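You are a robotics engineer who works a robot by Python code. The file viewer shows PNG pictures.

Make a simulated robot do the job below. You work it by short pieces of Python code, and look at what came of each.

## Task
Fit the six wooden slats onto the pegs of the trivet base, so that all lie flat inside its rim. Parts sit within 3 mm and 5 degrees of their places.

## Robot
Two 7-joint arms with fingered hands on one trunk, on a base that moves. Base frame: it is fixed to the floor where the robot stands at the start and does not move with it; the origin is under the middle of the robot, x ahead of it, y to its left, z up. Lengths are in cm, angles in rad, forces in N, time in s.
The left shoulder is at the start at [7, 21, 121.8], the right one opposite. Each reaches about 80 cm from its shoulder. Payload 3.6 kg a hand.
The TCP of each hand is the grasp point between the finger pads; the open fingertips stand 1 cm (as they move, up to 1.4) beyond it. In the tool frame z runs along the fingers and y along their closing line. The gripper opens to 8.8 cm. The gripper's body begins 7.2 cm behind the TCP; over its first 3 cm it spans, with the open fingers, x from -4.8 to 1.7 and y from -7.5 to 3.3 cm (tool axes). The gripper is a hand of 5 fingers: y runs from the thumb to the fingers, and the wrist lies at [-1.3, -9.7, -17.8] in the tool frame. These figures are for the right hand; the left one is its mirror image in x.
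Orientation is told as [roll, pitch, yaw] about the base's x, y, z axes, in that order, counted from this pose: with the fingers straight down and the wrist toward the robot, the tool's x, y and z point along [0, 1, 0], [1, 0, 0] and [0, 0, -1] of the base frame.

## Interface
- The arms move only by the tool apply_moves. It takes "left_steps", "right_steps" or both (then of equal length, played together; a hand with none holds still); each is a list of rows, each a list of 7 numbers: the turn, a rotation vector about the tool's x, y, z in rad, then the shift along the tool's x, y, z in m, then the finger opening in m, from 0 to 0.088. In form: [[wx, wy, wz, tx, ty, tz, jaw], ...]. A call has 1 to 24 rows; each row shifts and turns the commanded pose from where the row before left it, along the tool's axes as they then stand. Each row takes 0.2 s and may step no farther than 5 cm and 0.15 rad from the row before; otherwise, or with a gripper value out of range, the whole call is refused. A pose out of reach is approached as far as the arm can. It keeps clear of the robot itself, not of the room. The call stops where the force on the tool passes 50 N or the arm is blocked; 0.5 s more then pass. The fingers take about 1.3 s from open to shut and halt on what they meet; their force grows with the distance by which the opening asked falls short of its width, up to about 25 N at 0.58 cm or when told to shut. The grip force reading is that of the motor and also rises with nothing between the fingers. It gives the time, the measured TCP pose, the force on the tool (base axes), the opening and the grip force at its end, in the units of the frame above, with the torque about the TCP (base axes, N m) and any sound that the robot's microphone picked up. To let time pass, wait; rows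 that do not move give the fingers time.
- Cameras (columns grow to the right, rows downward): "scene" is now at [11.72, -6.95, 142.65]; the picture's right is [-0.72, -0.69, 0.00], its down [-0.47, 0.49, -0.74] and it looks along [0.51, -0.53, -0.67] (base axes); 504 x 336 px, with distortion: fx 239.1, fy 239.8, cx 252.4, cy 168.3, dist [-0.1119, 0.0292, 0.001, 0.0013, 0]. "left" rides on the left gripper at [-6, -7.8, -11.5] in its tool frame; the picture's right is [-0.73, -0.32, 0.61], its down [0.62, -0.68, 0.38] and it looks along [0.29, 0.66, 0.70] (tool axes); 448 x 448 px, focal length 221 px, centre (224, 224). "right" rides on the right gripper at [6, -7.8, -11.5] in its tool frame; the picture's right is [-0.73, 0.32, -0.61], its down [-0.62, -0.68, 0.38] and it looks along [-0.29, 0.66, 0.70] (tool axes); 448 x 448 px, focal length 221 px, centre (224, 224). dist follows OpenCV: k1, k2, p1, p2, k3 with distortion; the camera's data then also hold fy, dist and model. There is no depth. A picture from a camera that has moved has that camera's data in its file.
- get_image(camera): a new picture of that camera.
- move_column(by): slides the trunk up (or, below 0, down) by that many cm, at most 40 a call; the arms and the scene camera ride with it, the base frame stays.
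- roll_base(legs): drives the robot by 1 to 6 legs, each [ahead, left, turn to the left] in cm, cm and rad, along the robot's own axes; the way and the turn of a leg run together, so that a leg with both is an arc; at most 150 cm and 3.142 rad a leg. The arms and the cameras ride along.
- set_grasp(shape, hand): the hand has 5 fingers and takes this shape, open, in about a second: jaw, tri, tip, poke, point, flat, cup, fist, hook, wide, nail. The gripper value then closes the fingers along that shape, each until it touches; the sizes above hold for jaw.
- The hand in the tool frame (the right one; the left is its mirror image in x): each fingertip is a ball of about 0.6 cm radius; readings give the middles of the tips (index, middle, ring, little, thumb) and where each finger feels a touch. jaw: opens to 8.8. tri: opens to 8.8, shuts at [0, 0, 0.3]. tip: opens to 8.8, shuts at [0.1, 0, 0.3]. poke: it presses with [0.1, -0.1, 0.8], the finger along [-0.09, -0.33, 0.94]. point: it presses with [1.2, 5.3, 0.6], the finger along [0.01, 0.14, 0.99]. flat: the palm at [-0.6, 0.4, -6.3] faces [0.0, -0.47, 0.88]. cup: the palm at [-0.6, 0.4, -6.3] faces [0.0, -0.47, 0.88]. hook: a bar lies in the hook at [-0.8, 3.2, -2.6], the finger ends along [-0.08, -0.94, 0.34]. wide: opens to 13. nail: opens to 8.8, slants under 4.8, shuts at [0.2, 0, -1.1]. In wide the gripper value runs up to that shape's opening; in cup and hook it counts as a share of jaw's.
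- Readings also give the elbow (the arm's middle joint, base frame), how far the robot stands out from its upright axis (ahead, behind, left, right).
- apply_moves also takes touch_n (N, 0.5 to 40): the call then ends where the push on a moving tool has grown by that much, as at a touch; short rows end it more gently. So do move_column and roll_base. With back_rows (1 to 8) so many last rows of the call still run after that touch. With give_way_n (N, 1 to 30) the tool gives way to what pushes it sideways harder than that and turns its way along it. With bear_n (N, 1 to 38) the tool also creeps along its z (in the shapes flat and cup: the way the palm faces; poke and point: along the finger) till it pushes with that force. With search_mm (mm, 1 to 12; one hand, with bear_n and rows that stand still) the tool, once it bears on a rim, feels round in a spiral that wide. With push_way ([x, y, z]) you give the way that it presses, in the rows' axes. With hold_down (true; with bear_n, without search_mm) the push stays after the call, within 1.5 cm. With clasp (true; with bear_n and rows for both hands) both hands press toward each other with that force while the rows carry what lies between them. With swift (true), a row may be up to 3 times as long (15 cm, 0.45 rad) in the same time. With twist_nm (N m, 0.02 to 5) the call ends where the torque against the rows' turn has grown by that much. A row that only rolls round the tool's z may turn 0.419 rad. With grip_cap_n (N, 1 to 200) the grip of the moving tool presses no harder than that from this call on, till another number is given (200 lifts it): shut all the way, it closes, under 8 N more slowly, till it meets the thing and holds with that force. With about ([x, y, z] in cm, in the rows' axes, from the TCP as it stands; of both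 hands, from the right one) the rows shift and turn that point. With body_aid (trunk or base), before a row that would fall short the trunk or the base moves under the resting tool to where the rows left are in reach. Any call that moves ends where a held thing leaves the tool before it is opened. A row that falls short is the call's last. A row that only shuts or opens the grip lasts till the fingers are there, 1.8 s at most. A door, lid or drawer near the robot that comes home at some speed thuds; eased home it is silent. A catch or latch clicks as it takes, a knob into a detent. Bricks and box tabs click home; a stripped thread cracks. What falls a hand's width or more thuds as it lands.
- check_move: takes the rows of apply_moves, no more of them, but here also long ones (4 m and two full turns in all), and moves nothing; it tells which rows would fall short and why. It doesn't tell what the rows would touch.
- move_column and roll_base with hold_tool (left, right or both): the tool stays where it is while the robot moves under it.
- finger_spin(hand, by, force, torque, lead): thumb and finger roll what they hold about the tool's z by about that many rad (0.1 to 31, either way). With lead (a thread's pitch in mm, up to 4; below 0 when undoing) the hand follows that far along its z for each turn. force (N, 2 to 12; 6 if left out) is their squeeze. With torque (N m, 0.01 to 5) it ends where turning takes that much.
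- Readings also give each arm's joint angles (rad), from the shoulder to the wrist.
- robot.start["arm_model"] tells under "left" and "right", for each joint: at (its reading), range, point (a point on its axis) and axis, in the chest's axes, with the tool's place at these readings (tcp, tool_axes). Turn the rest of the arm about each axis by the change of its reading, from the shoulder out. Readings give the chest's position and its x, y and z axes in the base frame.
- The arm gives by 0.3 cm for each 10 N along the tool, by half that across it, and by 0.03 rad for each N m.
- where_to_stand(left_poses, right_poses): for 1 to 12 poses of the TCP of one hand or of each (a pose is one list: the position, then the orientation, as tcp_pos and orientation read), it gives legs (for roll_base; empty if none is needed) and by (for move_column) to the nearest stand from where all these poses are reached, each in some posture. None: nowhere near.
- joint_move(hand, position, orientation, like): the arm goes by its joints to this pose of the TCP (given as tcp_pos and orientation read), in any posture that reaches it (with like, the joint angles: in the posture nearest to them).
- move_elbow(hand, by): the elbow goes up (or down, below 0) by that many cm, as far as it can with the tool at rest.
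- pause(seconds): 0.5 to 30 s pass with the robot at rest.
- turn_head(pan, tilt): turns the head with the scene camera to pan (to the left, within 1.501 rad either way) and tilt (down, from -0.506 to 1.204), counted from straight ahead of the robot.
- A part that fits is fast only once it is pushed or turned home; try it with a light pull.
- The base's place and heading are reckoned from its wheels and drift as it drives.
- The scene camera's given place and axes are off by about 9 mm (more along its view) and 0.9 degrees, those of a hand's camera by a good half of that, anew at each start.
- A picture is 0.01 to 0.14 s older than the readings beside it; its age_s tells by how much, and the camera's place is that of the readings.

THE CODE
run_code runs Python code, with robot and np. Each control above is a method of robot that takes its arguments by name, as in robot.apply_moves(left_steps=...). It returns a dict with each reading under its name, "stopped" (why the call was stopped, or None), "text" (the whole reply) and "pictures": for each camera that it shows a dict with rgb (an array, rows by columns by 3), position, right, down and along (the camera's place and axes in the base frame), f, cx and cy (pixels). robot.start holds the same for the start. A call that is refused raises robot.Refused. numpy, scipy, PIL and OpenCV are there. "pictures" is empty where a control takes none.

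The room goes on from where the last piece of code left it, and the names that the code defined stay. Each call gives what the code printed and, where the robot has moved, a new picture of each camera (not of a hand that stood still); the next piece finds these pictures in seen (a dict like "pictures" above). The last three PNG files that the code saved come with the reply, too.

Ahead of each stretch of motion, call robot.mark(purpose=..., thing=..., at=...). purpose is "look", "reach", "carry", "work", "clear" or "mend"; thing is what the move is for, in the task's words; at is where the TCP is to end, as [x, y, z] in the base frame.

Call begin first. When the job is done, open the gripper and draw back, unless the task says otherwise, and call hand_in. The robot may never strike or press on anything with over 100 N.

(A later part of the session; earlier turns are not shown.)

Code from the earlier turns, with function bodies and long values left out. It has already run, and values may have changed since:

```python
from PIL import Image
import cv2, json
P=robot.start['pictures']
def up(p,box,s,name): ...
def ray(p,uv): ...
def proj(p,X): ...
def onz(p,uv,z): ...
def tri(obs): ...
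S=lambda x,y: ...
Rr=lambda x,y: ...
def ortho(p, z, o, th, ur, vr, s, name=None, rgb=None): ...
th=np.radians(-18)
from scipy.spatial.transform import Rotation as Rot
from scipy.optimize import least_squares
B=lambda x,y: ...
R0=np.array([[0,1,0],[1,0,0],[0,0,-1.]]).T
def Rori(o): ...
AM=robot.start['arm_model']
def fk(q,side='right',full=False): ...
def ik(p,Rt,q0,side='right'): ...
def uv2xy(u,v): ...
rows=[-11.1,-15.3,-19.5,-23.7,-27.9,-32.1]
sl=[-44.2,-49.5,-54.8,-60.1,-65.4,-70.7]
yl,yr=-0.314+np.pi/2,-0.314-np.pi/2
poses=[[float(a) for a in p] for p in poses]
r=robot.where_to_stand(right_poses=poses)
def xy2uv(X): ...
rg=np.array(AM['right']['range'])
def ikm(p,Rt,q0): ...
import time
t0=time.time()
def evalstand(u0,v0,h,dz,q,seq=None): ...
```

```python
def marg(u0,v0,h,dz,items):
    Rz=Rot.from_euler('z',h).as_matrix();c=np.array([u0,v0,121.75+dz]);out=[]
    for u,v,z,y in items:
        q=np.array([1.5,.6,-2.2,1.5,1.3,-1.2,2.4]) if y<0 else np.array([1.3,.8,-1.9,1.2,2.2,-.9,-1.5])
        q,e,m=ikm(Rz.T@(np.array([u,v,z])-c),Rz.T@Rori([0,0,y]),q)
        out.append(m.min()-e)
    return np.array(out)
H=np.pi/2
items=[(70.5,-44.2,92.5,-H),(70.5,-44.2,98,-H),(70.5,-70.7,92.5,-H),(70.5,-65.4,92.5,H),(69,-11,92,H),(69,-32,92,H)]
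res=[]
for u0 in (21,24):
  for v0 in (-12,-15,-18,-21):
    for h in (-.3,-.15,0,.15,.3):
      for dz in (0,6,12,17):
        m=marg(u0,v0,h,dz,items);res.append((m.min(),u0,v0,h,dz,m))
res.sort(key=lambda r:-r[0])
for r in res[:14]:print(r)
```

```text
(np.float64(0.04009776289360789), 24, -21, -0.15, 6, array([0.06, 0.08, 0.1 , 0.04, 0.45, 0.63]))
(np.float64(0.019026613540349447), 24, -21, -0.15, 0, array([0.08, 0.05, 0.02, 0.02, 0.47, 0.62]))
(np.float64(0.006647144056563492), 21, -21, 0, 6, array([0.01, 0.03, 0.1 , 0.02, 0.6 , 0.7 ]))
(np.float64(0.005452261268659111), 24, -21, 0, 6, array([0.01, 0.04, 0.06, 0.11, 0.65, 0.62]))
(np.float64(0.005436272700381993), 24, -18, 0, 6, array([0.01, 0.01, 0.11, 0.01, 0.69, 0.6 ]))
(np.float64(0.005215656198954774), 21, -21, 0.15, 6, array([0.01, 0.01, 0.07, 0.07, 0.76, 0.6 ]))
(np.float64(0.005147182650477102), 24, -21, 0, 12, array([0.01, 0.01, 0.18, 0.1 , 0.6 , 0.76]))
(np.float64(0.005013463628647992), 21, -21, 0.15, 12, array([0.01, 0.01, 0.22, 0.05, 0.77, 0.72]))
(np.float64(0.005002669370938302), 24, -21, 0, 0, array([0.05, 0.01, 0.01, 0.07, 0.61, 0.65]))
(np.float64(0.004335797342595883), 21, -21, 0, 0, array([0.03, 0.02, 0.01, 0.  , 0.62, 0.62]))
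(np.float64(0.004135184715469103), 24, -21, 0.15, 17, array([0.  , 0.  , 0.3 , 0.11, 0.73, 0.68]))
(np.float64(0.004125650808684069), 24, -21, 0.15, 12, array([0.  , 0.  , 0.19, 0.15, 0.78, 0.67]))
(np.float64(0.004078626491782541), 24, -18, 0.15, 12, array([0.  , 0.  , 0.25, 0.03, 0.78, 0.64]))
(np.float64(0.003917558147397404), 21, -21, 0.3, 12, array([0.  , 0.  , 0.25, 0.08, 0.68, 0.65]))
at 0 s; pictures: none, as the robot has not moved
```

```python
itA=[(70.5,-44.2,92.5,-H),(70.5,-44.2,100,-H),(70.5,-49.5,92.5,H),(70.5,-54.8,92.5,-H),(69,-11,92,H),(69,-32,92,H)]
itB=[(70.5,-60.1,92.5,H),(70.5,-65.4,92.5,H),(70.5,-70.7,92.5,-H),(70.5,-70.7,100,-H),(69,-15,92,H),(69,-28,92,H)]
for nm,it,vs in(('A',itA,(-6,-9,-12,-15)),('B',itB,(-21,-24))):
    res=[]
    for u0 in (22,24):
      for v0 in vs:
        for h in (-.15,0,.15):
          for dz in (0,6,12):
            m=marg(u0,v0,h,dz,it);res.append((round(m.min(),2),u0,v0,h,dz,m))
    res.sort(key=lambda r:-r[0]);print(nm)
    for r in res[:10]:print(r)
def pose(r,side='right'): return np.array(r[side+'_tcp_pos'],float),Rori(r[side+'_orientation'])
def rows_path(p,Rm,wps,maxs=4.0,maxr=0.13):
    """wps: list of (pos,R,jaw_cm[,n]); rows in the tool frame"""
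    out=[];p=np.array(p,float)
    for w in wps:
        p1,R1,j=np.array(w[0],float),w[1],w[2]
        rv=Rot.from_matrix(Rm.T@R1).as_rotvec()
        n=w[3] if len(w)>3 else max(1,int(np.ceil(max(np.linalg.norm(p1-p)/maxs,np.linalg.norm(rv)/maxr))))
        d=(p1-p)/n
        for i in range(n):
            out.append([*map(float,rv/n),*map(float,Rm.T@d/100),float(j/100)])
            Rm=Rm@Rot.from_rotvec(rv/n).as_matrix()
        p=p1
    return out
st=robot.start
Lrows=rows_path(*pose(st,'left'),[([33,24,110],Rori([0,0,-.5]),8.8)])
print(len(Lrows),robot.check_move(left_steps=Lrows)['text'])
```

```text
A
(np.float64(0.03), 22, -15, -0.15, 6, array([0.03, 0.04, 0.27, 0.04, 0.58, 0.6 ]))
(np.float64(0.03), 22, -15, -0.15, 12, array([0.03, 0.03, 0.27, 0.1 , 0.53, 0.61]))
(np.float64(0.02), 22, -9, -0.15, 12, array([0.06, 0.02, 0.06, 0.16, 0.67, 0.57]))
(np.float64(0.02), 22, -12, -0.15, 6, array([0.02, 0.02, 0.19, 0.06, 0.63, 0.6 ]))
(np.float64(0.02), 22, -12, -0.15, 12, array([0.04, 0.02, 0.18, 0.13, 0.61, 0.6 ]))
(np.float64(0.02), 24, -15, -0.15, 6, array([0.02, 0.04, 0.32, 0.02, 0.62, 0.63]))
(np.float64(0.01), 22, -6, 0, 6, array([0.01, 0.01, 0.08, 0.07, 0.63, 0.55]))
(np.float64(0.01), 22, -6, 0, 12, array([0.05, 0.01, 0.06, 0.19, 0.77, 0.58]))
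(np.float64(0.01), 22, -9, -0.15, 0, array([0.01, 0.01, 0.08, 0.02, 0.62, 0.49]))
(np.float64(0.01), 22, -9, -0.15, 6, array([0.02, 0.01, 0.1 , 0.08, 0.61, 0.55]))
B
(np.float64(0.05), 24, -24, -0.15, 12, array([0.29, 0.13, 0.15, 0.05, 0.43, 0.69]))
(np.float64(0.03), 22, -21, 0.15, 12, array([0.27, 0.09, 0.21, 0.03, 0.74, 0.74]))
(np.float64(0.03), 24, -21, 0, 12, array([0.28, 0.1 , 0.18, 0.03, 0.72, 0.77]))
(np.float64(0.02), 22, -24, 0, 12, array([0.3 , 0.14, 0.15, 0.02, 0.6 , 0.77]))
(np.float64(0.01), 22, -21, 0, 6, array([0.21, 0.05, 0.09, 0.01, 0.68, 0.69]))
(np.float64(0.01), 22, -21, 0, 12, array([0.22, 0.01, 0.2 , 0.06, 0.68, 0.76]))
(np.float64(0.01), 22, -24, -0.15, 0, array([0.19, 0.05, 0.02, 0.01, 0.47, 0.62]))
(np.float64(0.01), 22, -24, -0.15, 6, array([0.23, 0.07, 0.09, 0.01, 0.44, 0.62]))
(np.float64(0.01), 22, -24, -0.15, 12, array([0.22, 0.01, 0.17, 0.07, 0.38, 0.67]))
(np.float64(0.01), 22, -24, 0, 6, array([0.29, 0.15, 0.05, 0.01, 0.65, 0.63]))
10 left hand would fall short: row 8, 9, 10 (row 8: joint 4 at its end (1 is at the shoulder); short by 1.1 cm and 0.017 rad; the last pose is in reach with the trunk moved by -10.0 cm; with body_aid the robot looks for a place from which the rows are in reach)
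left fingertips at the last pose, as now bent (base frame): [[36.9, 21.3, 109.8], [37.7, 22.5, 109.7], [38.3, 23.7, 110.0], [38.8, 25.0, 111.6], [28.5, 26.5, 109.9]]
at 0 s; pictures: scene
```

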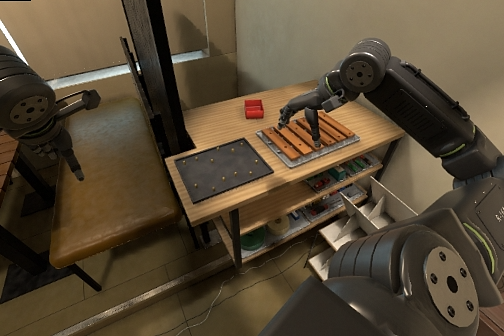

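```python
from scipy.optimize import minimize
def ikmm(p,Rt,q0):
    q0,e,m=ikm(p,Rt,q0)
    def ceq(x):
        a,Rm=fk(x[:7]);return np.r_[(a-p)/20,Rot.from_matrix(Rm@Rt.T).as_rotvec()]
    r=minimize(lambda x:-x[7],np.r_[q0,m.min()],jac=lambda x:np.r_[np.zeros(7),-1],method='SLSQP',constraints=[{'type':'eq','fun':ceq},{'type':'ineq','fun':lambda x:np.r_[x[:7]-rg[:,0]-x[7],rg[:,1]-x[:7]-x[7]]}],options={'maxiter':30,'ftol':1e-4})
    return r.x[:7],(r.x[7] if np.abs(ceq(r.x)).max()<2e-3 else -9)
# margin map, shoulder-relative: distance ahead, right, and height, for yaw -90
for dz in (6,12,18):
  for z in (92.5,98):
    print('dz',dz,'z',z)
    for u0 in (24,18,12):
        print(u0,[ (dv,round(ikmm(np.array([70.5-u0,-dv,z-121.75-dz]),Rori([0,0,-H]),np.array([1.5,.6,-2.2,1.5,1.3,-1.2,2.4]))[1].item(),2)) for dv in (24,32,40,48,56,62)])
```

```text
dz 6 z 92.5
24 [(24, 0.07), (32, 0.07), (40, 0.09), (48, 0.14), (56, 0.24), (62, 0.34)]
18 [(24, 0.09), (32, 0.11), (40, 0.14), (48, 0.2), (56, 0.3), (62, 0.39)]
Traceback (most recent call last):
  File "code9", line 14, in <module>
    print(u0,[ (dv,round(ikmm(np.array([70.5-u0,-dv,z-121.75-dz]),Rori([0,0,-H]),np.array([1.5,.6,-2.2,1.5,1.3,-1.2,2.4]))[1].item(),2)) for dv in (24,32,40,48,56,62)])
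                         ^^^^^^^^^^^^^^^^^^^^^^^^^^^^^^^^^^^^^^^^^^^^^^^^^^^^^^^^^^^^^^^^^^^^^^^^^^^^^^^^^^^^^^^^^^^^^^^^^^^^^^^^^
AttributeError: 'int' object has no attribute 'item'
at 0 s; pictures: none, as the robot has not moved
```

```python
for y,q0 in((-H,[1.5,.6,-2.2,1.5,1.3,-1.2,2.4]),(H,[1.3,.8,-1.9,1.2,2.2,-.9,-1.5])):
 for dz in (0,6,12,18):
  for z in (92.5,98):
    print('yaw',round(y,1),'dz',dz,'z',z)
    for u0 in (24,19):
        print('  ',u0,[ (dv,round(float(ikmm(np.array([70.5-u0,-dv,z-121.75-dz]),Rori([0,0,y]),np.array(q0))[1]),2)) for dv in ((24,32,40,48,56,62) if y<0 else (-10,0,24,32,40,44,48))])
```

```text
yaw -1.6 dz 0 z 92.5
   24 [(24, 0.05), (32, 0.02), (40, 0.02), (48, 0.05), (56, 0.14), (62, 0.23)]
   19 [(24, 0.06), (32, 0.06), (40, 0.07), (48, 0.11), (56, 0.2), (62, 0.28)]
yaw -1.6 dz 0 z 98
   24 [(24, 0.03), (32, -0.01), (40, -0.04), (48, -0.02), (56, 0.04), (62, 0.12)]
   19 [(24, 0.03), (32, 0.02), (40, 0.02), (48, 0.05), (56, 0.12), (62, 0.2)]
yaw -1.6 dz 6 z 92.5
   24 [(24, 0.07), (32, 0.07), (40, 0.09), (48, 0.14), (56, 0.24), (62, 0.34)]
   19 [(24, 0.09), (32, 0.1), (40, 0.13), (48, 0.19), (56, 0.29), (62, 0.38)]
yaw -1.6 dz 6 z 98
   24 [(24, 0.05), (32, 0.03), (40, 0.02), (48, 0.06), (56, 0.14), (62, 0.24)]
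   19 [(24, 0.06), (32, 0.06), (40, 0.07), (48, 0.12), (56, 0.2), (62, 0.29)]
yaw -1.6 dz 12 z 92.5
   24 [(24, 0.1), (32, 0.12), (40, 0.16), (48, 0.23), (56, 0.35), (62, 0.46)]
   19 [(24, 0.12), (32, 0.15), (40, 0.2), (48, 0.28), (56, 0.39), (62, 0.49)]
yaw -1.6 dz 12 z 98
   24 [(24, 0.08), (32, 0.07), (40, 0.09), (48, 0.15), (56, 0.25), (62, 0.35)]
   19 [(24, 0.09), (32, 0.1), (40, 0.14), (48, 0.2), (56, 0.3), (62, 0.39)]
yaw -1.6 dz 18 z 92.5
   24 [(24, 0.12), (32, 0.17), (40, 0.23), (48, 0.33), (56, 0.46), (62, 0.57)]
   19 [(24, 0.16), (32, 0.21), (40, 0.27), (48, 0.37), (56, 0.5), (62, -9.0)]
yaw -1.6 dz 18 z 98
   24 [(24, 0.1), (32, 0.12), (40, 0.16), (48, 0.24), (56, 0.36), (62, 0.47)]
   19 [(24, 0.13), (32, 0.15), (40, 0.2), (48, 0.28), (56, 0.4), (62, 0.5)]
yaw 1.6 dz 0 z 92.5
   24 [(-10, 0.66), (0, 0.72), (24, 0.52), (32, 0.4), (40, 0.25), (44, 0.16), (48, 0.05)]
   19 [(-10, 0.58), (0, 0.68), (24, 0.46), (32, 0.33), (40, 0.15), (44, 0.03), (48, -0.25)]
yaw 1.6 dz 0 z 98
   24 [(-10, 0.67), (0, 0.69), (24, 0.45), (32, 0.32), (40, 0.17), (44, 0.09), (48, -0.01)]
   19 [(-10, 0.6), (0, 0.65), (24, 0.41), (32, 0.28), (40, 0.11), (44, -0.0), (48, -0.19)]
yaw 1.6 dz 6 z 92.5
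   24 [(-10, 0.64), (0, 0.75), (24, 0.59), (32, 0.46), (40, 0.3), (44, 0.2), (48, 0.06)]
   19 [(-10, 0.55), (0, 0.71), (24, 0.5), (32, 0.36), (40, 0.17), (44, 0.01), (48, -9.0)]
yaw 1.6 dz 6 z 98
   24 [(-10, 0.66), (0, 0.72), (24, 0.53), (32, 0.4), (40, 0.25), (44, 0.16), (48, 0.05)]
   19 [(-10, 0.58), (0, 0.68), (24, 0.47), (32, 0.33), (40, 0.16), (44, 0.03), (48, -9.0)]
yaw 1.6 dz 12 z 92.5
   24 [(-10, 0.59), (0, 0.78), (24, 0.62), (32, 0.48), (40, 0.3), (44, 0.18), (48, -0.05)]
   19 [(-10, 0.47), (0, 0.74), (24, 0.51), (32, 0.37), (40, 0.12), (44, -9.0), (48, -9.0)]
yaw 1.6 dz 12 z 98
   24 [(-10, 0.64), (0, 0.75), (24, 0.59), (32, 0.46), (40, 0.3), (44, 0.2), (48, 0.06)]
   19 [(-10, 0.54), (0, 0.71), (24, 0.5), (32, 0.36), (40, 0.17), (44, 0.0), (48, -9.0)]
yaw 1.6 dz 18 z 92.5
   24 [(-10, 0.51), (0, 0.79), (24, 0.62), (32, 0.47), (40, 0.26), (44, -9.0), (48, -9.0)]
   19 [(-10, 0.34), (0, 0.66), (24, 0.5), (32, 0.32), (40, -9.0), (44, -9.0), (48, -9.0)]
yaw 1.6 dz 18 z 98
   24 [(-10, 0.59), (0, 0.78), (24, 0.62), (32, 0.48), (40, 0.3), (44, 0.18), (48, -0.13)]
   19 [(-10, 0.47), (0, 0.74), (24, 0.51), (32, 0.36), (40, 0.11), (44, -9.0), (48, -9.0)]
at 0 s; pictures: none, as the robot has not moved
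```

```python
print('leg foot',xy2uv(onz(P['scene'],[B(715,808),B(915,803)],0)),xy2uv(onz(P['right'],[(75,272),(120,368),(152,375)],0)))
robot.mark(purpose='look',thing='floor beside the table',at=[34.7,-45.1,113])
r=robot.turn_head(pan=-1.5,tilt=0.85)
g=robot.get_image(camera='scene')
p=g['pictures']['scene'];print({a:b for a,b in p.items() if a!='rgb'})
im=p['rgb'].copy();im=cv2.resize(im,None,fx=3,fy=3,interpolation=cv2.INTER_CUBIC)
for z,c in((0,(0,255,0)),(30,(255,255,0))):
    pts=[]
    cs=[(-4,-50),(52,-50),(52,7),(-4,7),(-4,-50)]
    for a,b in zip(cs[:-1],cs[1:]):
        for t in np.linspace(0,1,15): pts.append([*uv2xy(*(np.array(a)*(1-t)+np.array(b)*t)),z])
    for q in proj(p,pts): 
        if abs(q).max()<2000: cv2.circle(im,tuple(int(x) for x in q*3),2,c,-1)
Image.fromarray(im).save('a.png')
```

```text
leg foot [[ 74.7  -25.7 ]
 [ 56.   -62.42]] [[ 64.43 -13.11]
 [ 54.42 -61.1 ]
 [ 62.25 -75.16]]
{'position': array([  5.91,  -8.88, 141.64]), 'right': array([-1.  , -0.07,  0.  ]), 'down': array([-0.06,  0.75, -0.66]), 'along': array([ 0.05, -0.66, -0.75]), 'f': 239.1, 'cx': 252.4, 'cy': 168.3, 'fy': 239.8, 'dist': array([-0.11,  0.03,  0.  ,  0.  ,  0.  ]), 'model': 'radial', 'age_s': 0.048}
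at 1 s; pictures: scene, a.png
```

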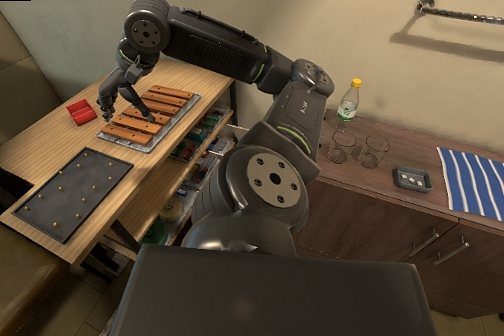

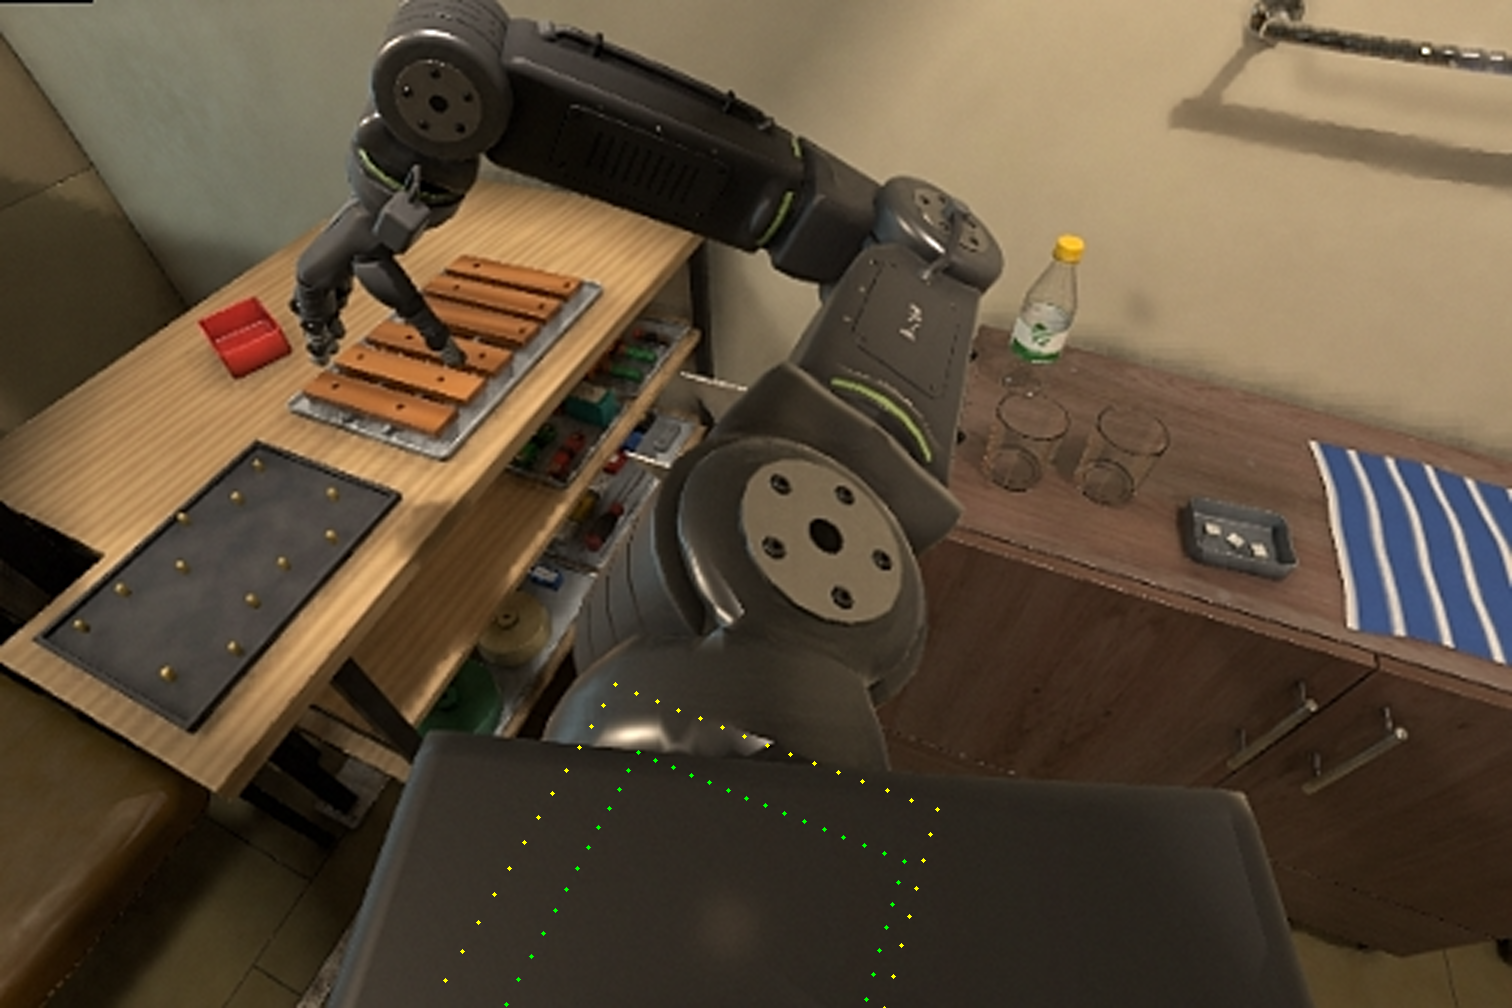

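```python
print('sideboard',xy2uv(onz(p,[B(890,735),B(1010,775)],10)),xy2uv(onz(p,[B(1410,955)],0)))
P2=p
Lrows=rows_path(*pose(st,'left'),[([38,30,99],Rori([0,0,-.8]),8.8)],maxs=4.5)
c=robot.check_move(left_steps=Lrows);print(c['text'])
if 'would fall short' not in c['text']:
    robot.mark(purpose='clear',thing='left arm out of the way',at=[38,30,99])
    r=robot.apply_moves(left_steps=Lrows);print(r['stopped'],r['left_tcp_pos'],r['left_elbow'])
    robot.mark(purpose='reach',thing='wooden slats',at=[35,-81,126])
    r=robot.move_column(by=13);print(r['stopped'],r['stands out'])
    x,y=uv2xy(23.5,-21.5);a=0.157
    leg=[float((x*np.cos(a)-y*np.sin(a))/.996),float((x*np.sin(a)+y*np.cos(a))/.996),-0.318]
    r=robot.roll_base(legs=[leg]);print(leg,r['text'])
    r=robot.turn_head(pan=-0.42,tilt=0.95)
```

```text
sideboard [[  6.06 -68.64]
 [-17.29 -69.18]] [[-95.08 -66.27]]
every row is in reach
left fingertips at the last pose, as now bent (base frame): [[40.9, 26.2, 98.8], [42.0, 27.1, 98.7], [43.0, 28.1, 99.0], [43.8, 29.1, 100.6], [34.4, 33.7, 98.9]]
None [38.01, 30.17, 98.8] [6.26, 51.85, 120.72]
None [44.7, 26.7, 58.4, 56.2]
[19.92384320101822, -25.011692358837582, -0.318] time: 9.4
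left_tcp_pos: [61.1, -10.54, 111.88]
left_orientation: [0.0, -0.001, -1.116]
left_force: [0.8, -1.2, -0.9]
left_torque: [0.02, 0.01, 0.0]
left_gripper_width: 8.77
left_grasp_force: 0.1
left_shape: jaw
left_fingertips: [[-0.49, 4.85, 0.22], [0.91, 4.96, 0.3], [2.34, 5.01, 0.07], [3.57, 4.79, -1.56], [0.01, -4.99, 0.09]]
left_joint angles: [1.831, 1.691, -1.995, 2.265, 1.609, -0.833, -0.283]
left_elbow: [37.66, 20.04, 133.07]
right_tcp_pos: [34.36, -81.05, 125.86]
right_orientation: [0.002, 0.005, -0.319]
right_force: [-0.7, 0.4, -1.1]
right_torque: [0.02, -0.06, 0.03]
right_gripper_width: 8.75
right_grasp_force: 0.1
right_shape: jaw
right_fingertips: [[0.42, 4.9, 0.23], [-0.95, 4.94, 0.32], [-2.29, 5.01, -0.03], [-3.62, 4.81, -1.56], [-0.02, -4.98, 0.07]]
right_joint angles: [-1.08, 1.182, 1.56, 2.203, 1.529, -1.414, 0.246]
right_elbow: [-1.05, -74.86, 130.29]
trunk travel left (down, up): [-88.2, 5.8]
robot x, y, heading: [15.8, -27.52, -0.32]
stands out: [44.8, 26.7, 58.3, 56.3]
chest position: [15.78, -27.45, 134.58]
chest axes: [[0.9494, -0.3139, -0.0017], [0.3139, 0.9494, 0.0013], [0.0012, -0.0018, 1.0]]
head pan, tilt: [-1.497, 0.852]
at 11 s; pictures: scene, right, left
```

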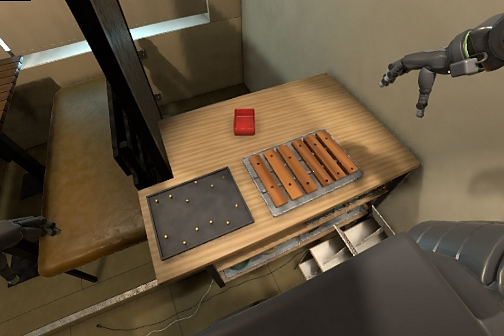

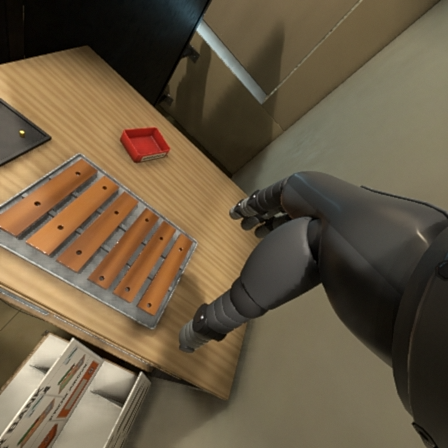

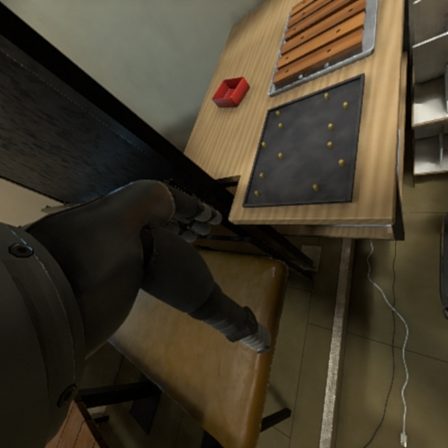

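```python
def snap(cam,n=4):
    ims=[]
    for i in range(n):
        g=robot.get_image(camera=cam);p=dict(g['pictures'][cam]);ims.append(p['rgb'].astype(np.float32))
    p['rgb']=np.clip(np.mean(ims,0)+.5,0,255).astype(np.uint8);p['sd']=float(np.std(ims,0).mean())
    p['keys']=list(g.keys())
    return p
V1={c:snap(c) for c in('scene','right','left')}
print([(c,V1[c]['sd']) for c in V1],V1['right']['keys'])
for c in V1: print(c,V1[c]['position'])
ims=[ortho(V1[c],92,(53.4,-26.3),th,(-3,24),(-68,2),18) for c in V1]
Image.fromarray(np.vstack(ims)).save('a.png')
up(V1['right'],(0,120,220,340),6,'b.png')
```

```text
[('scene', 0.6845960021018982), ('right', 3.2666373252868652), ('left', 2.894775629043579)] ['stopped', 'text', 'taken', 'pictures']
scene [ 26.38 -34.25 153.71]
right [ 28.61 -72.72 137.45]
left [ 52.37  -5.88 123.47]
at 11 s; pictures: a.png, b.png
```

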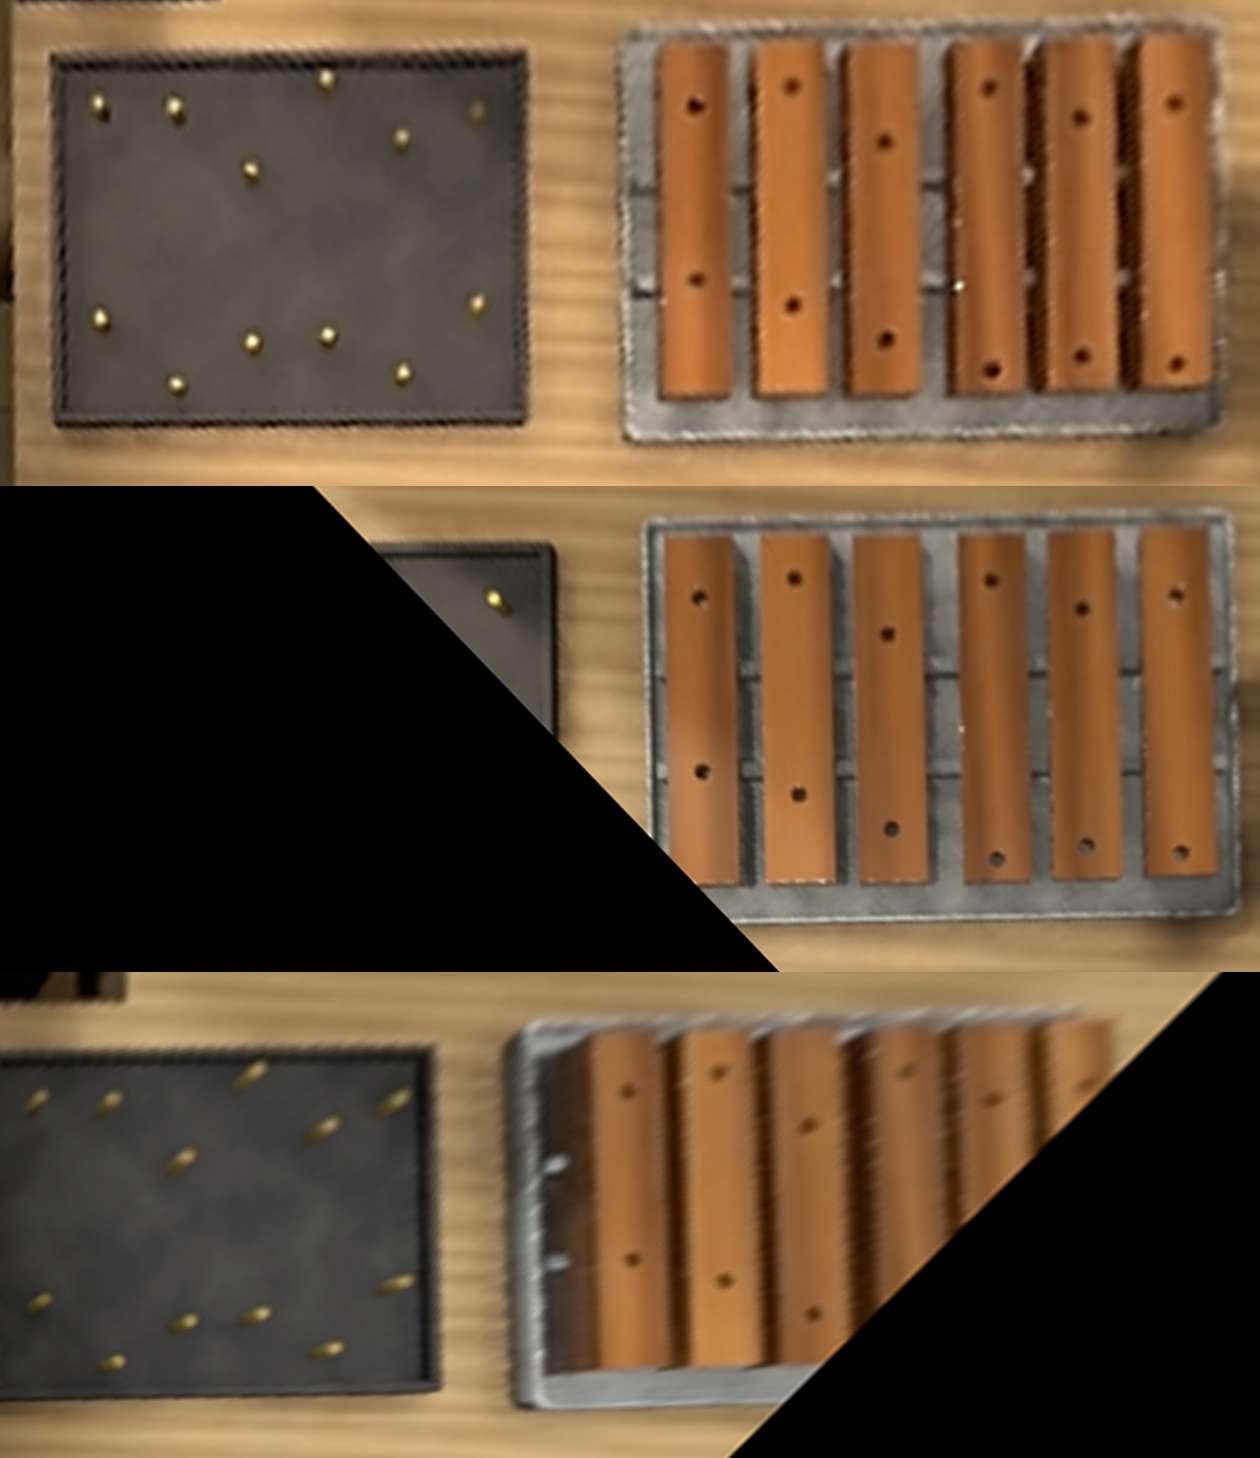

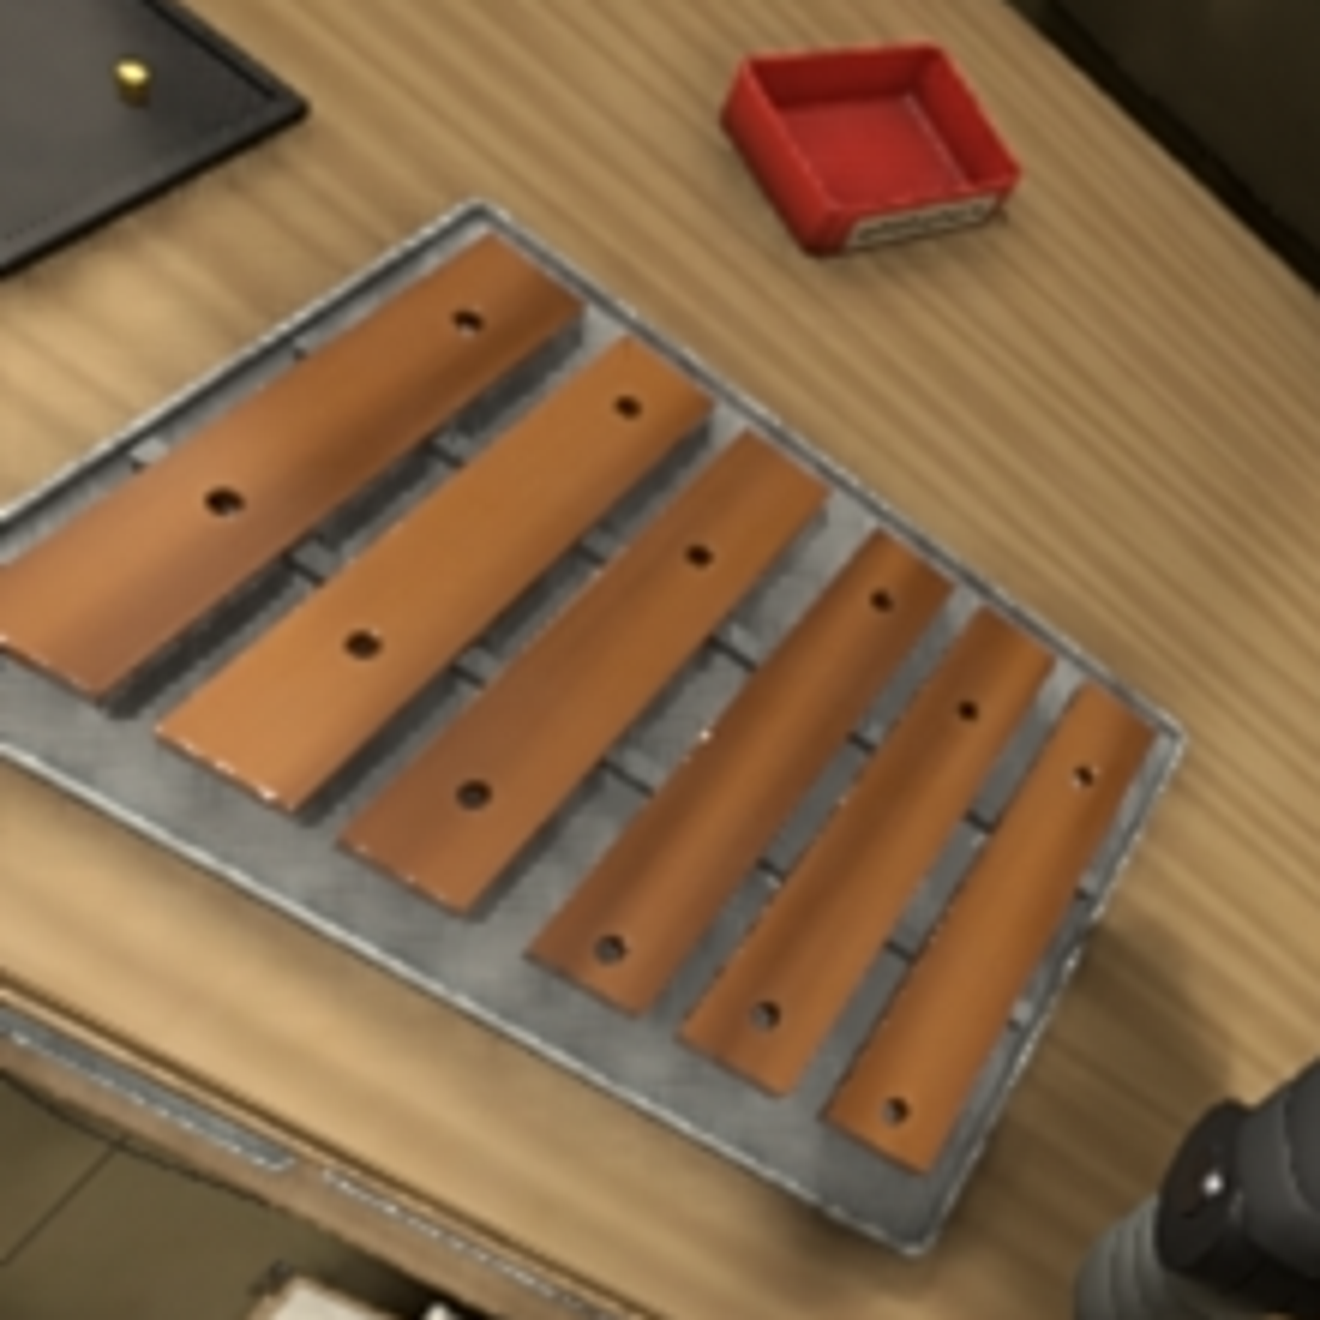

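```python
TH=np.radians(-18)
def W(u,v,z): return np.array([u*np.cos(TH)-v*np.sin(TH),u*np.sin(TH)+v*np.cos(TH),z])
def UV(X):
    X=np.atleast_2d(X);return np.c_[X[:,0]*np.cos(TH)+X[:,1]*np.sin(TH),-X[:,0]*np.sin(TH)+X[:,1]*np.cos(TH),X[:,2]]
def toChest(r,p,Rm):
    C=np.array(r['chest axes']).T;return C.T@(np.array(p)-np.array(r['chest position'])),C.T@Rm
robot.mark(purpose='reach',thing='first wooden slat',at=[float(a) for a in W(67,-51,107)])
r=robot.set_grasp(shape='tri',hand='right');print(r['right_fingertips'],r['right_gripper_width'])
tp=W(67,-51,107);to=[0,0,TH-0.25]
q,e,m=ikm(*toChest(r,tp,Rori(to)),np.array([1.48,.95,-2.02,2.04,.55,-.99,1.53]));print(q,e,m)
r=robot.joint_move(hand='right',position=[float(a) for a in tp],orientation=[float(a) for a in to],like=[float(a) for a in q])
print(r['text'])
def view(r,n=5):
    p=snap('right',n);p['tp'],p['tR']=pose(r);p['tips']=np.array(r['right_fingertips']);return p
Vs=[]
V1['right']['tp'],V1['right']['tR']=np.array([34.36,-81.05,125.86]),Rori([0.002,0.005,-0.319])
Vs.append(V1['right']);Vs.append(view(r))
up(Vs[-1],(0,0,448,448),3,'a.png')
```

```text
[[0.74, 4.91, 0.17], [-0.71, 5.01, 0.35], [-2.14, -0.59, -4.25], [-3.02, -0.77, -4.67], [-0.02, -4.98, 0.07]] 8.65
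[ 1.62  1.33 -2.01  2.28  0.64 -1.13  1.49] 0.0030677887320355217 [1.34 1.24 0.55 0.23 2.22 0.29 1.51]
time: 17.1
left_tcp_pos: [61.12, -10.25, 111.96]
left_orientation: [-0.002, -0.003, -1.116]
left_force: [0.4, 0.3, 0.0]
left_torque: [-0.01, 0.03, 0.01]
left_gripper_width: 8.77
left_grasp_force: 0.1
left_shape: jaw
left_fingertips: [[-0.49, 4.85, 0.22], [0.91, 4.96, 0.3], [2.34, 5.01, 0.07], [3.57, 4.79, -1.56], [0.01, -4.99, 0.09]]
left_joint angles: [1.876, 1.693, -2.061, 2.264, 1.593, -0.82, -0.284]
left_elbow: [38.01, 19.76, 133.75]
right_tcp_pos: [48.13, -69.19, 106.95]
right_orientation: [-0.001, 0.002, -0.565]
right_force: [0.7, 0.4, -0.2]
right_torque: [-0.01, 0.04, 0.0]
right_gripper_width: 8.65
right_grasp_force: 0.1
right_shape: tri
right_fingertips: [[0.74, 4.91, 0.17], [-0.71, 5.01, 0.35], [-2.1, -0.66, -4.59], [-3.0, -0.68, -5.07], [-0.02, -4.98, 0.07]]
right_joint angles: [1.557, 1.335, -1.958, 2.288, 0.618, -1.138, 1.491]
right_elbow: [15.66, -79.96, 134.25]
trunk travel left (down, up): [-89.1, 4.9]
robot x, y, heading: [15.8, -27.52, -0.32]
stands out: [50.2, 26.7, 58.5, 57.1]
chest position: [15.77, -27.23, 135.42]
chest axes: [[0.9495, -0.3138, -0.0016], [0.3138, 0.9495, -0.0002], [0.0016, -0.0003, 1.0]]
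head pan, tilt: [-0.421, 0.948]
at 17 s; pictures: scene, right, a.png
```

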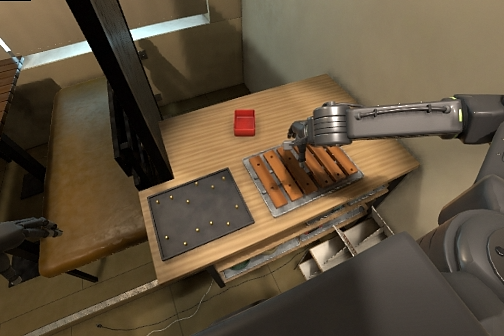

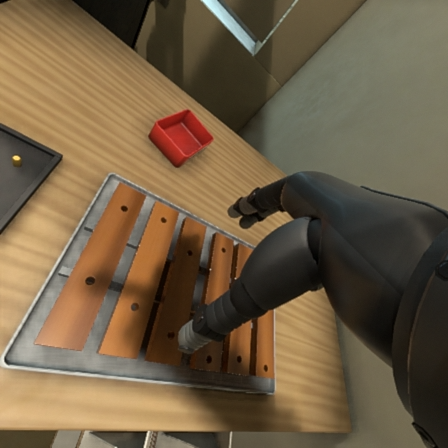

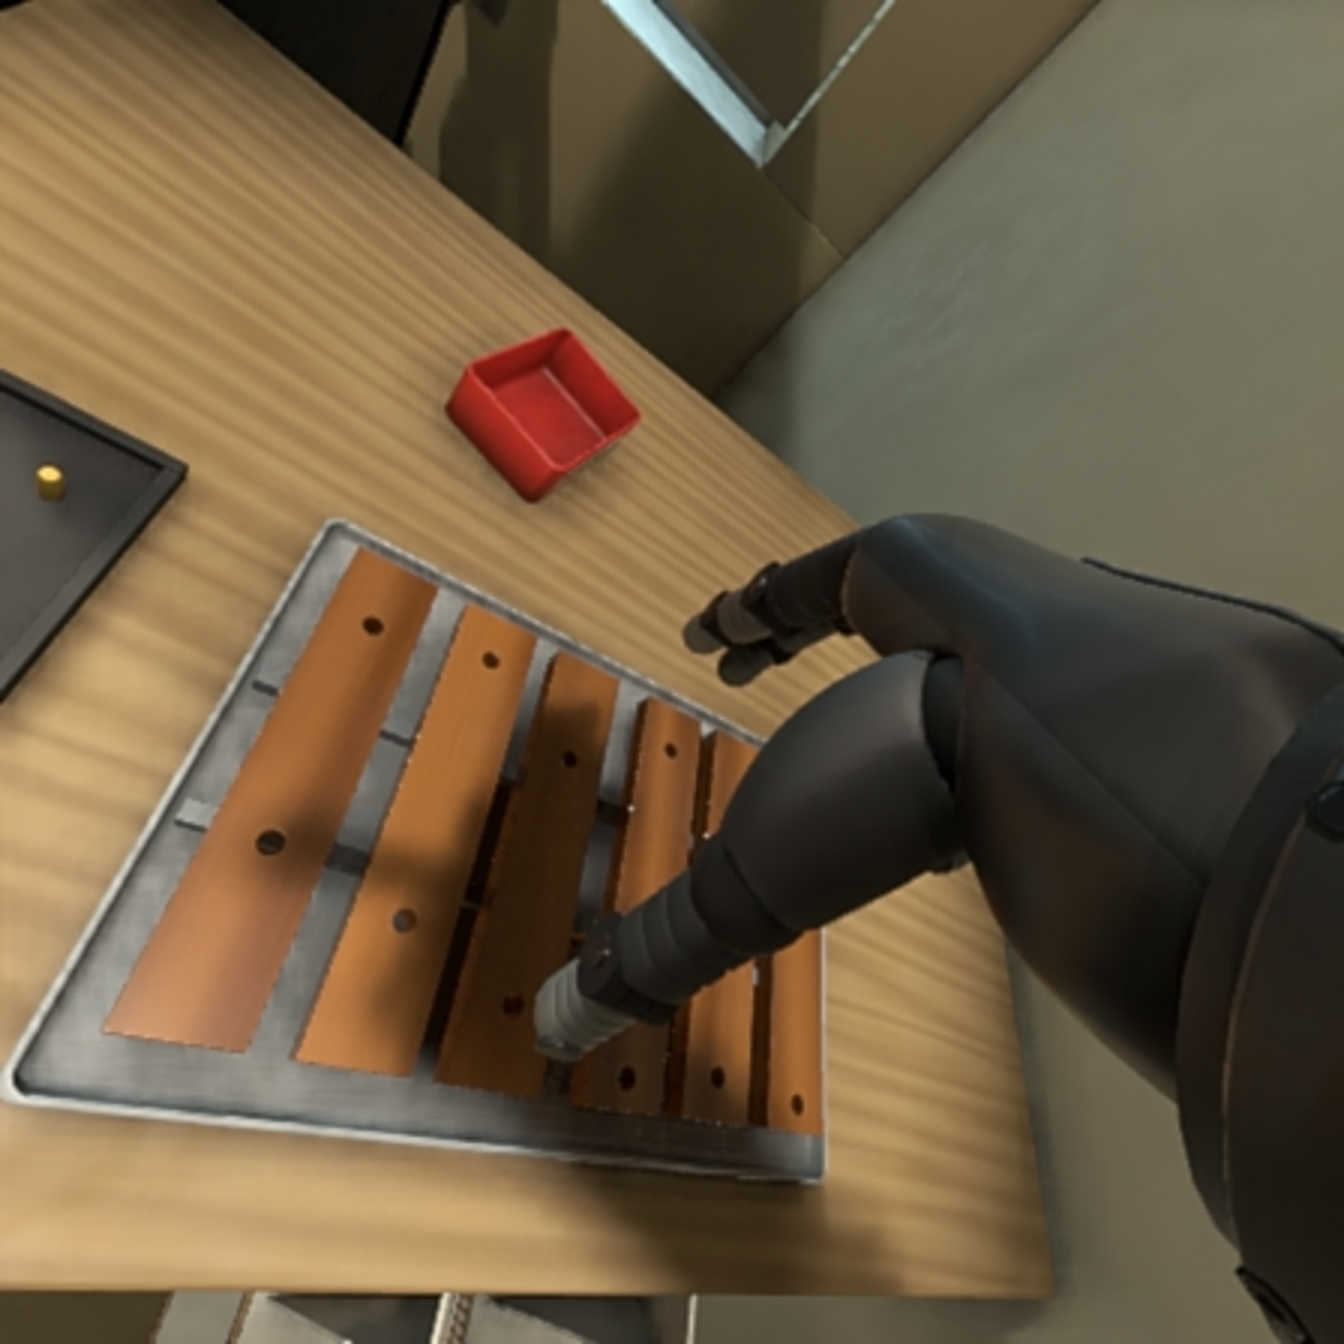

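```python
from scipy.ndimage import map_coordinates,gaussian_filter
def chan(p,kind='wood'):
    f=p['rgb'].astype(np.float32)
    if kind=='wood': return f[...,0]-f[...,2]
    if kind=='R': return f[...,0]
    if kind=='gray': return f.mean(2)
def samp(img,uv): return map_coordinates(img,[uv[:,1],uv[:,0]],order=1,mode='nearest')
def fit_hole(p,uv0,z,Rm=np.eye(3),rad=0.37,kind='wood'):
    img=chan(p,kind);c=onz(p,[uv0],z)[0];r0=rad
    an=np.linspace(0,2*np.pi,32,endpoint=False);D=np.c_[np.cos(an),np.sin(an),0*an]@Rm.T
    for it in range(4):
        rs=np.linspace(0.05,0.8,60);E=[]
        for d in D:
            v=samp(img,proj(p,c+rs[:,None]*d));hi=v[-12:].mean();lo=v[rs<r0].min()
            k=np.where(v<(hi+lo)/2)[0]
            if len(k)==0 or k[-1]>=58: continue
            k=k[-1];t=((hi+lo)/2-v[k])/(v[k+1]-v[k]);E.append(np.r_[d,rs[k]+t*(rs[1]-rs[0])])
        E=np.array(E)
        if len(E)<12: return None
        d2=E[:,:3]@Rm
        s=least_squares(lambda x:d2[:,:2]@x[:2]+x[2]-E[:,3],[0,0,r0],loss='soft_l1',f_scale=.02)
        c=c+Rm@np.r_[s.x[:2],0];r0=s.x[2]
    return proj(p,c)[0],r0,float(np.sqrt(np.mean(s.fun**2)))
h0={'1n':(223,500),'1f':(467,321),'2n':(362,644),'2f':(627,406),'3n':(473,795),'3f':(698,554),'4n':(610,948),'4f':(881,600),'5n':(765,1015),'5f':(967,710),'6n':(896,1111),'6f':(1084,776)}
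h1={'1n':(270,843),'1f':(373,626),'2n':(403,920),'2f':(491,660),'3n':(513,1004),'3f':(569,759),'4n':(627,1078),'4f':(671,750),'5n':(717,1077),'6n':(797,1104)}
OBS=[]
for k,a in h0.items():
    f=fit_hole(Vs[0],(a[0]/6-.5,120+a[1]/6-.5),92.5);OBS.append((0,'h'+k,f[0]));s=f'{k} r {f[1]:.2f} {f[2]:.3f}'
    if k in h1:
        g=fit_hole(Vs[1],(h1[k][0]/3-.5,h1[k][1]/3-.5),92.5);OBS.append((1,'h'+k,g[0]))
        X,e=tri([(Vs[0],f[0]),(Vs[1],g[0])]);s+=f' r {g[1]:.2f} {g[2]:.3f} {UV(X)[0]} {e}'
    print(s)
up(Vs[1],(0,120,80,240),10,'a.png')
```

```text
1n r 0.37 0.015 r 0.37 0.009 [ 67.69 -45.03  90.42] [0.06, 0.06]
1f r 0.37 0.026 r 0.38 0.014 [ 77.64 -44.87  90.57] [0.1, 0.1]
2n r 0.37 0.018 r 0.28 0.034 [ 66.38 -50.53  90.29] [0.0, 0.0]
2f r 0.34 0.012 r 0.38 0.015 [ 78.75 -50.34  90.61] [0.09, 0.09]
3n r 0.37 0.007 r 0.34 0.064 [ 64.34 -55.92  90.56] [0.07, 0.07]
3f r 0.32 0.019 r 0.32 0.017 [ 75.55 -55.71  90.6 ] [0.08, 0.08]
4n r 0.37 0.009 r 0.33 0.012 [ 62.64 -61.97  90.6 ] [0.08, 0.08]
4f r 0.38 0.015 r 0.36 0.011 [ 78.65 -61.65  90.65] [0.05, 0.05]
5n r 0.38 0.008 r 0.35 0.013 [ 63.4  -67.09  90.61] [0.1, 0.1]
5f r 0.28 0.013
6n r 0.37 0.006 r 0.36 0.007 [ 62.98 -72.47  90.62] [0.09, 0.09]
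6f r 0.40 0.022
at 17 s; pictures: a.png
```

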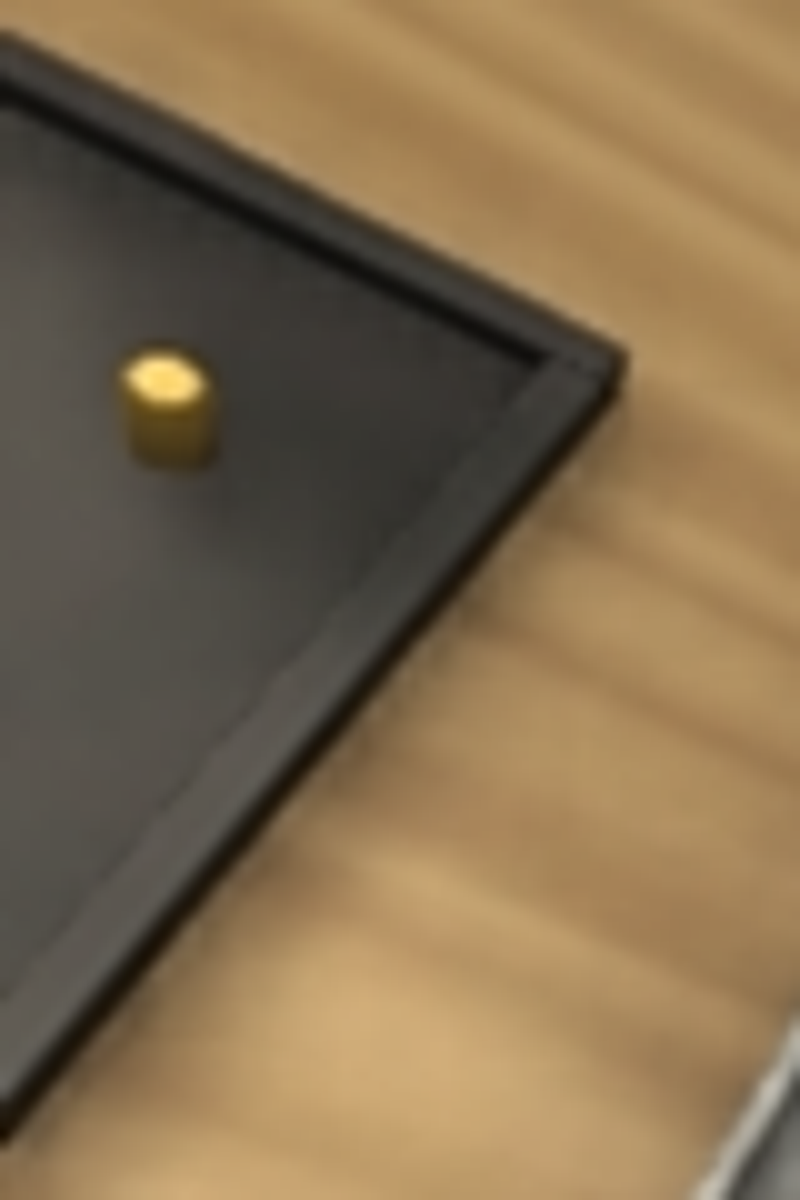

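```python
def Ryaw(y): return Rori([0,0,TH+y])
cmdP,cmdR=tp.copy(),Rori(to)
def go(wps,check=True,**kw):
    global cmdP,cmdR,r
    rows=rows_path(cmdP,cmdR,wps,kw.pop('maxs',4.0),kw.pop('maxr',0.14))
    if check:
        c=robot.check_move(right_steps=rows)
        if 'every row is in reach' not in c['text']:
            print('NOT MOVED',c['text']);return None
    r=robot.apply_moves(right_steps=rows,**kw)
    cmdP,cmdR=np.array(wps[-1][0],float),wps[-1][1]
    rep(r);return r
def rep(r):
    p,Rm=pose(r)
    print('stop:',r['stopped'],'uvz',UV(p)[0],'ori',np.round(np.array(r['right_orientation'])-[0,0,TH],3).tolist(),'cmd err',UV(p-cmdP)[0],'F',UV(np.array(r['right_force']))[0],'T',r['right_torque'],'w',r['right_gripper_width'],'g',r['right_grasp_force'])
    print('  q',r['right_joint angles'],'tips',[r['right_fingertips'][i] for i in(0,1,4)])
robot.mark(purpose='reach',thing='first wooden slat',at=[float(a) for a in W(71,-44.5,99)])
if go([(W(71,-44.5,99),Ryaw(-H),4.8)]):
    Vs.append(view(r));up(Vs[-1],(0,0,448,448),3,'a.png')
```

```text
stop: None uvz [ 71.02 -44.39  98.98] ori [-0.002, -0.002, -1.57] cmd err [ 0.02  0.11 -0.02] F [-0.35 -0.53  0.6 ] T [0.0, 0.0, 0.0] w 4.77 g 0.1
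  q [1.74, 0.419, -2.416, 1.7, 1.419, -1.4, 2.857] tips [[0.63, 2.96, 0.46], [-0.74, 3.05, 0.3], [0.0, -3.08, 0.17]]
at 20 s; pictures: scene, right, a.png
```

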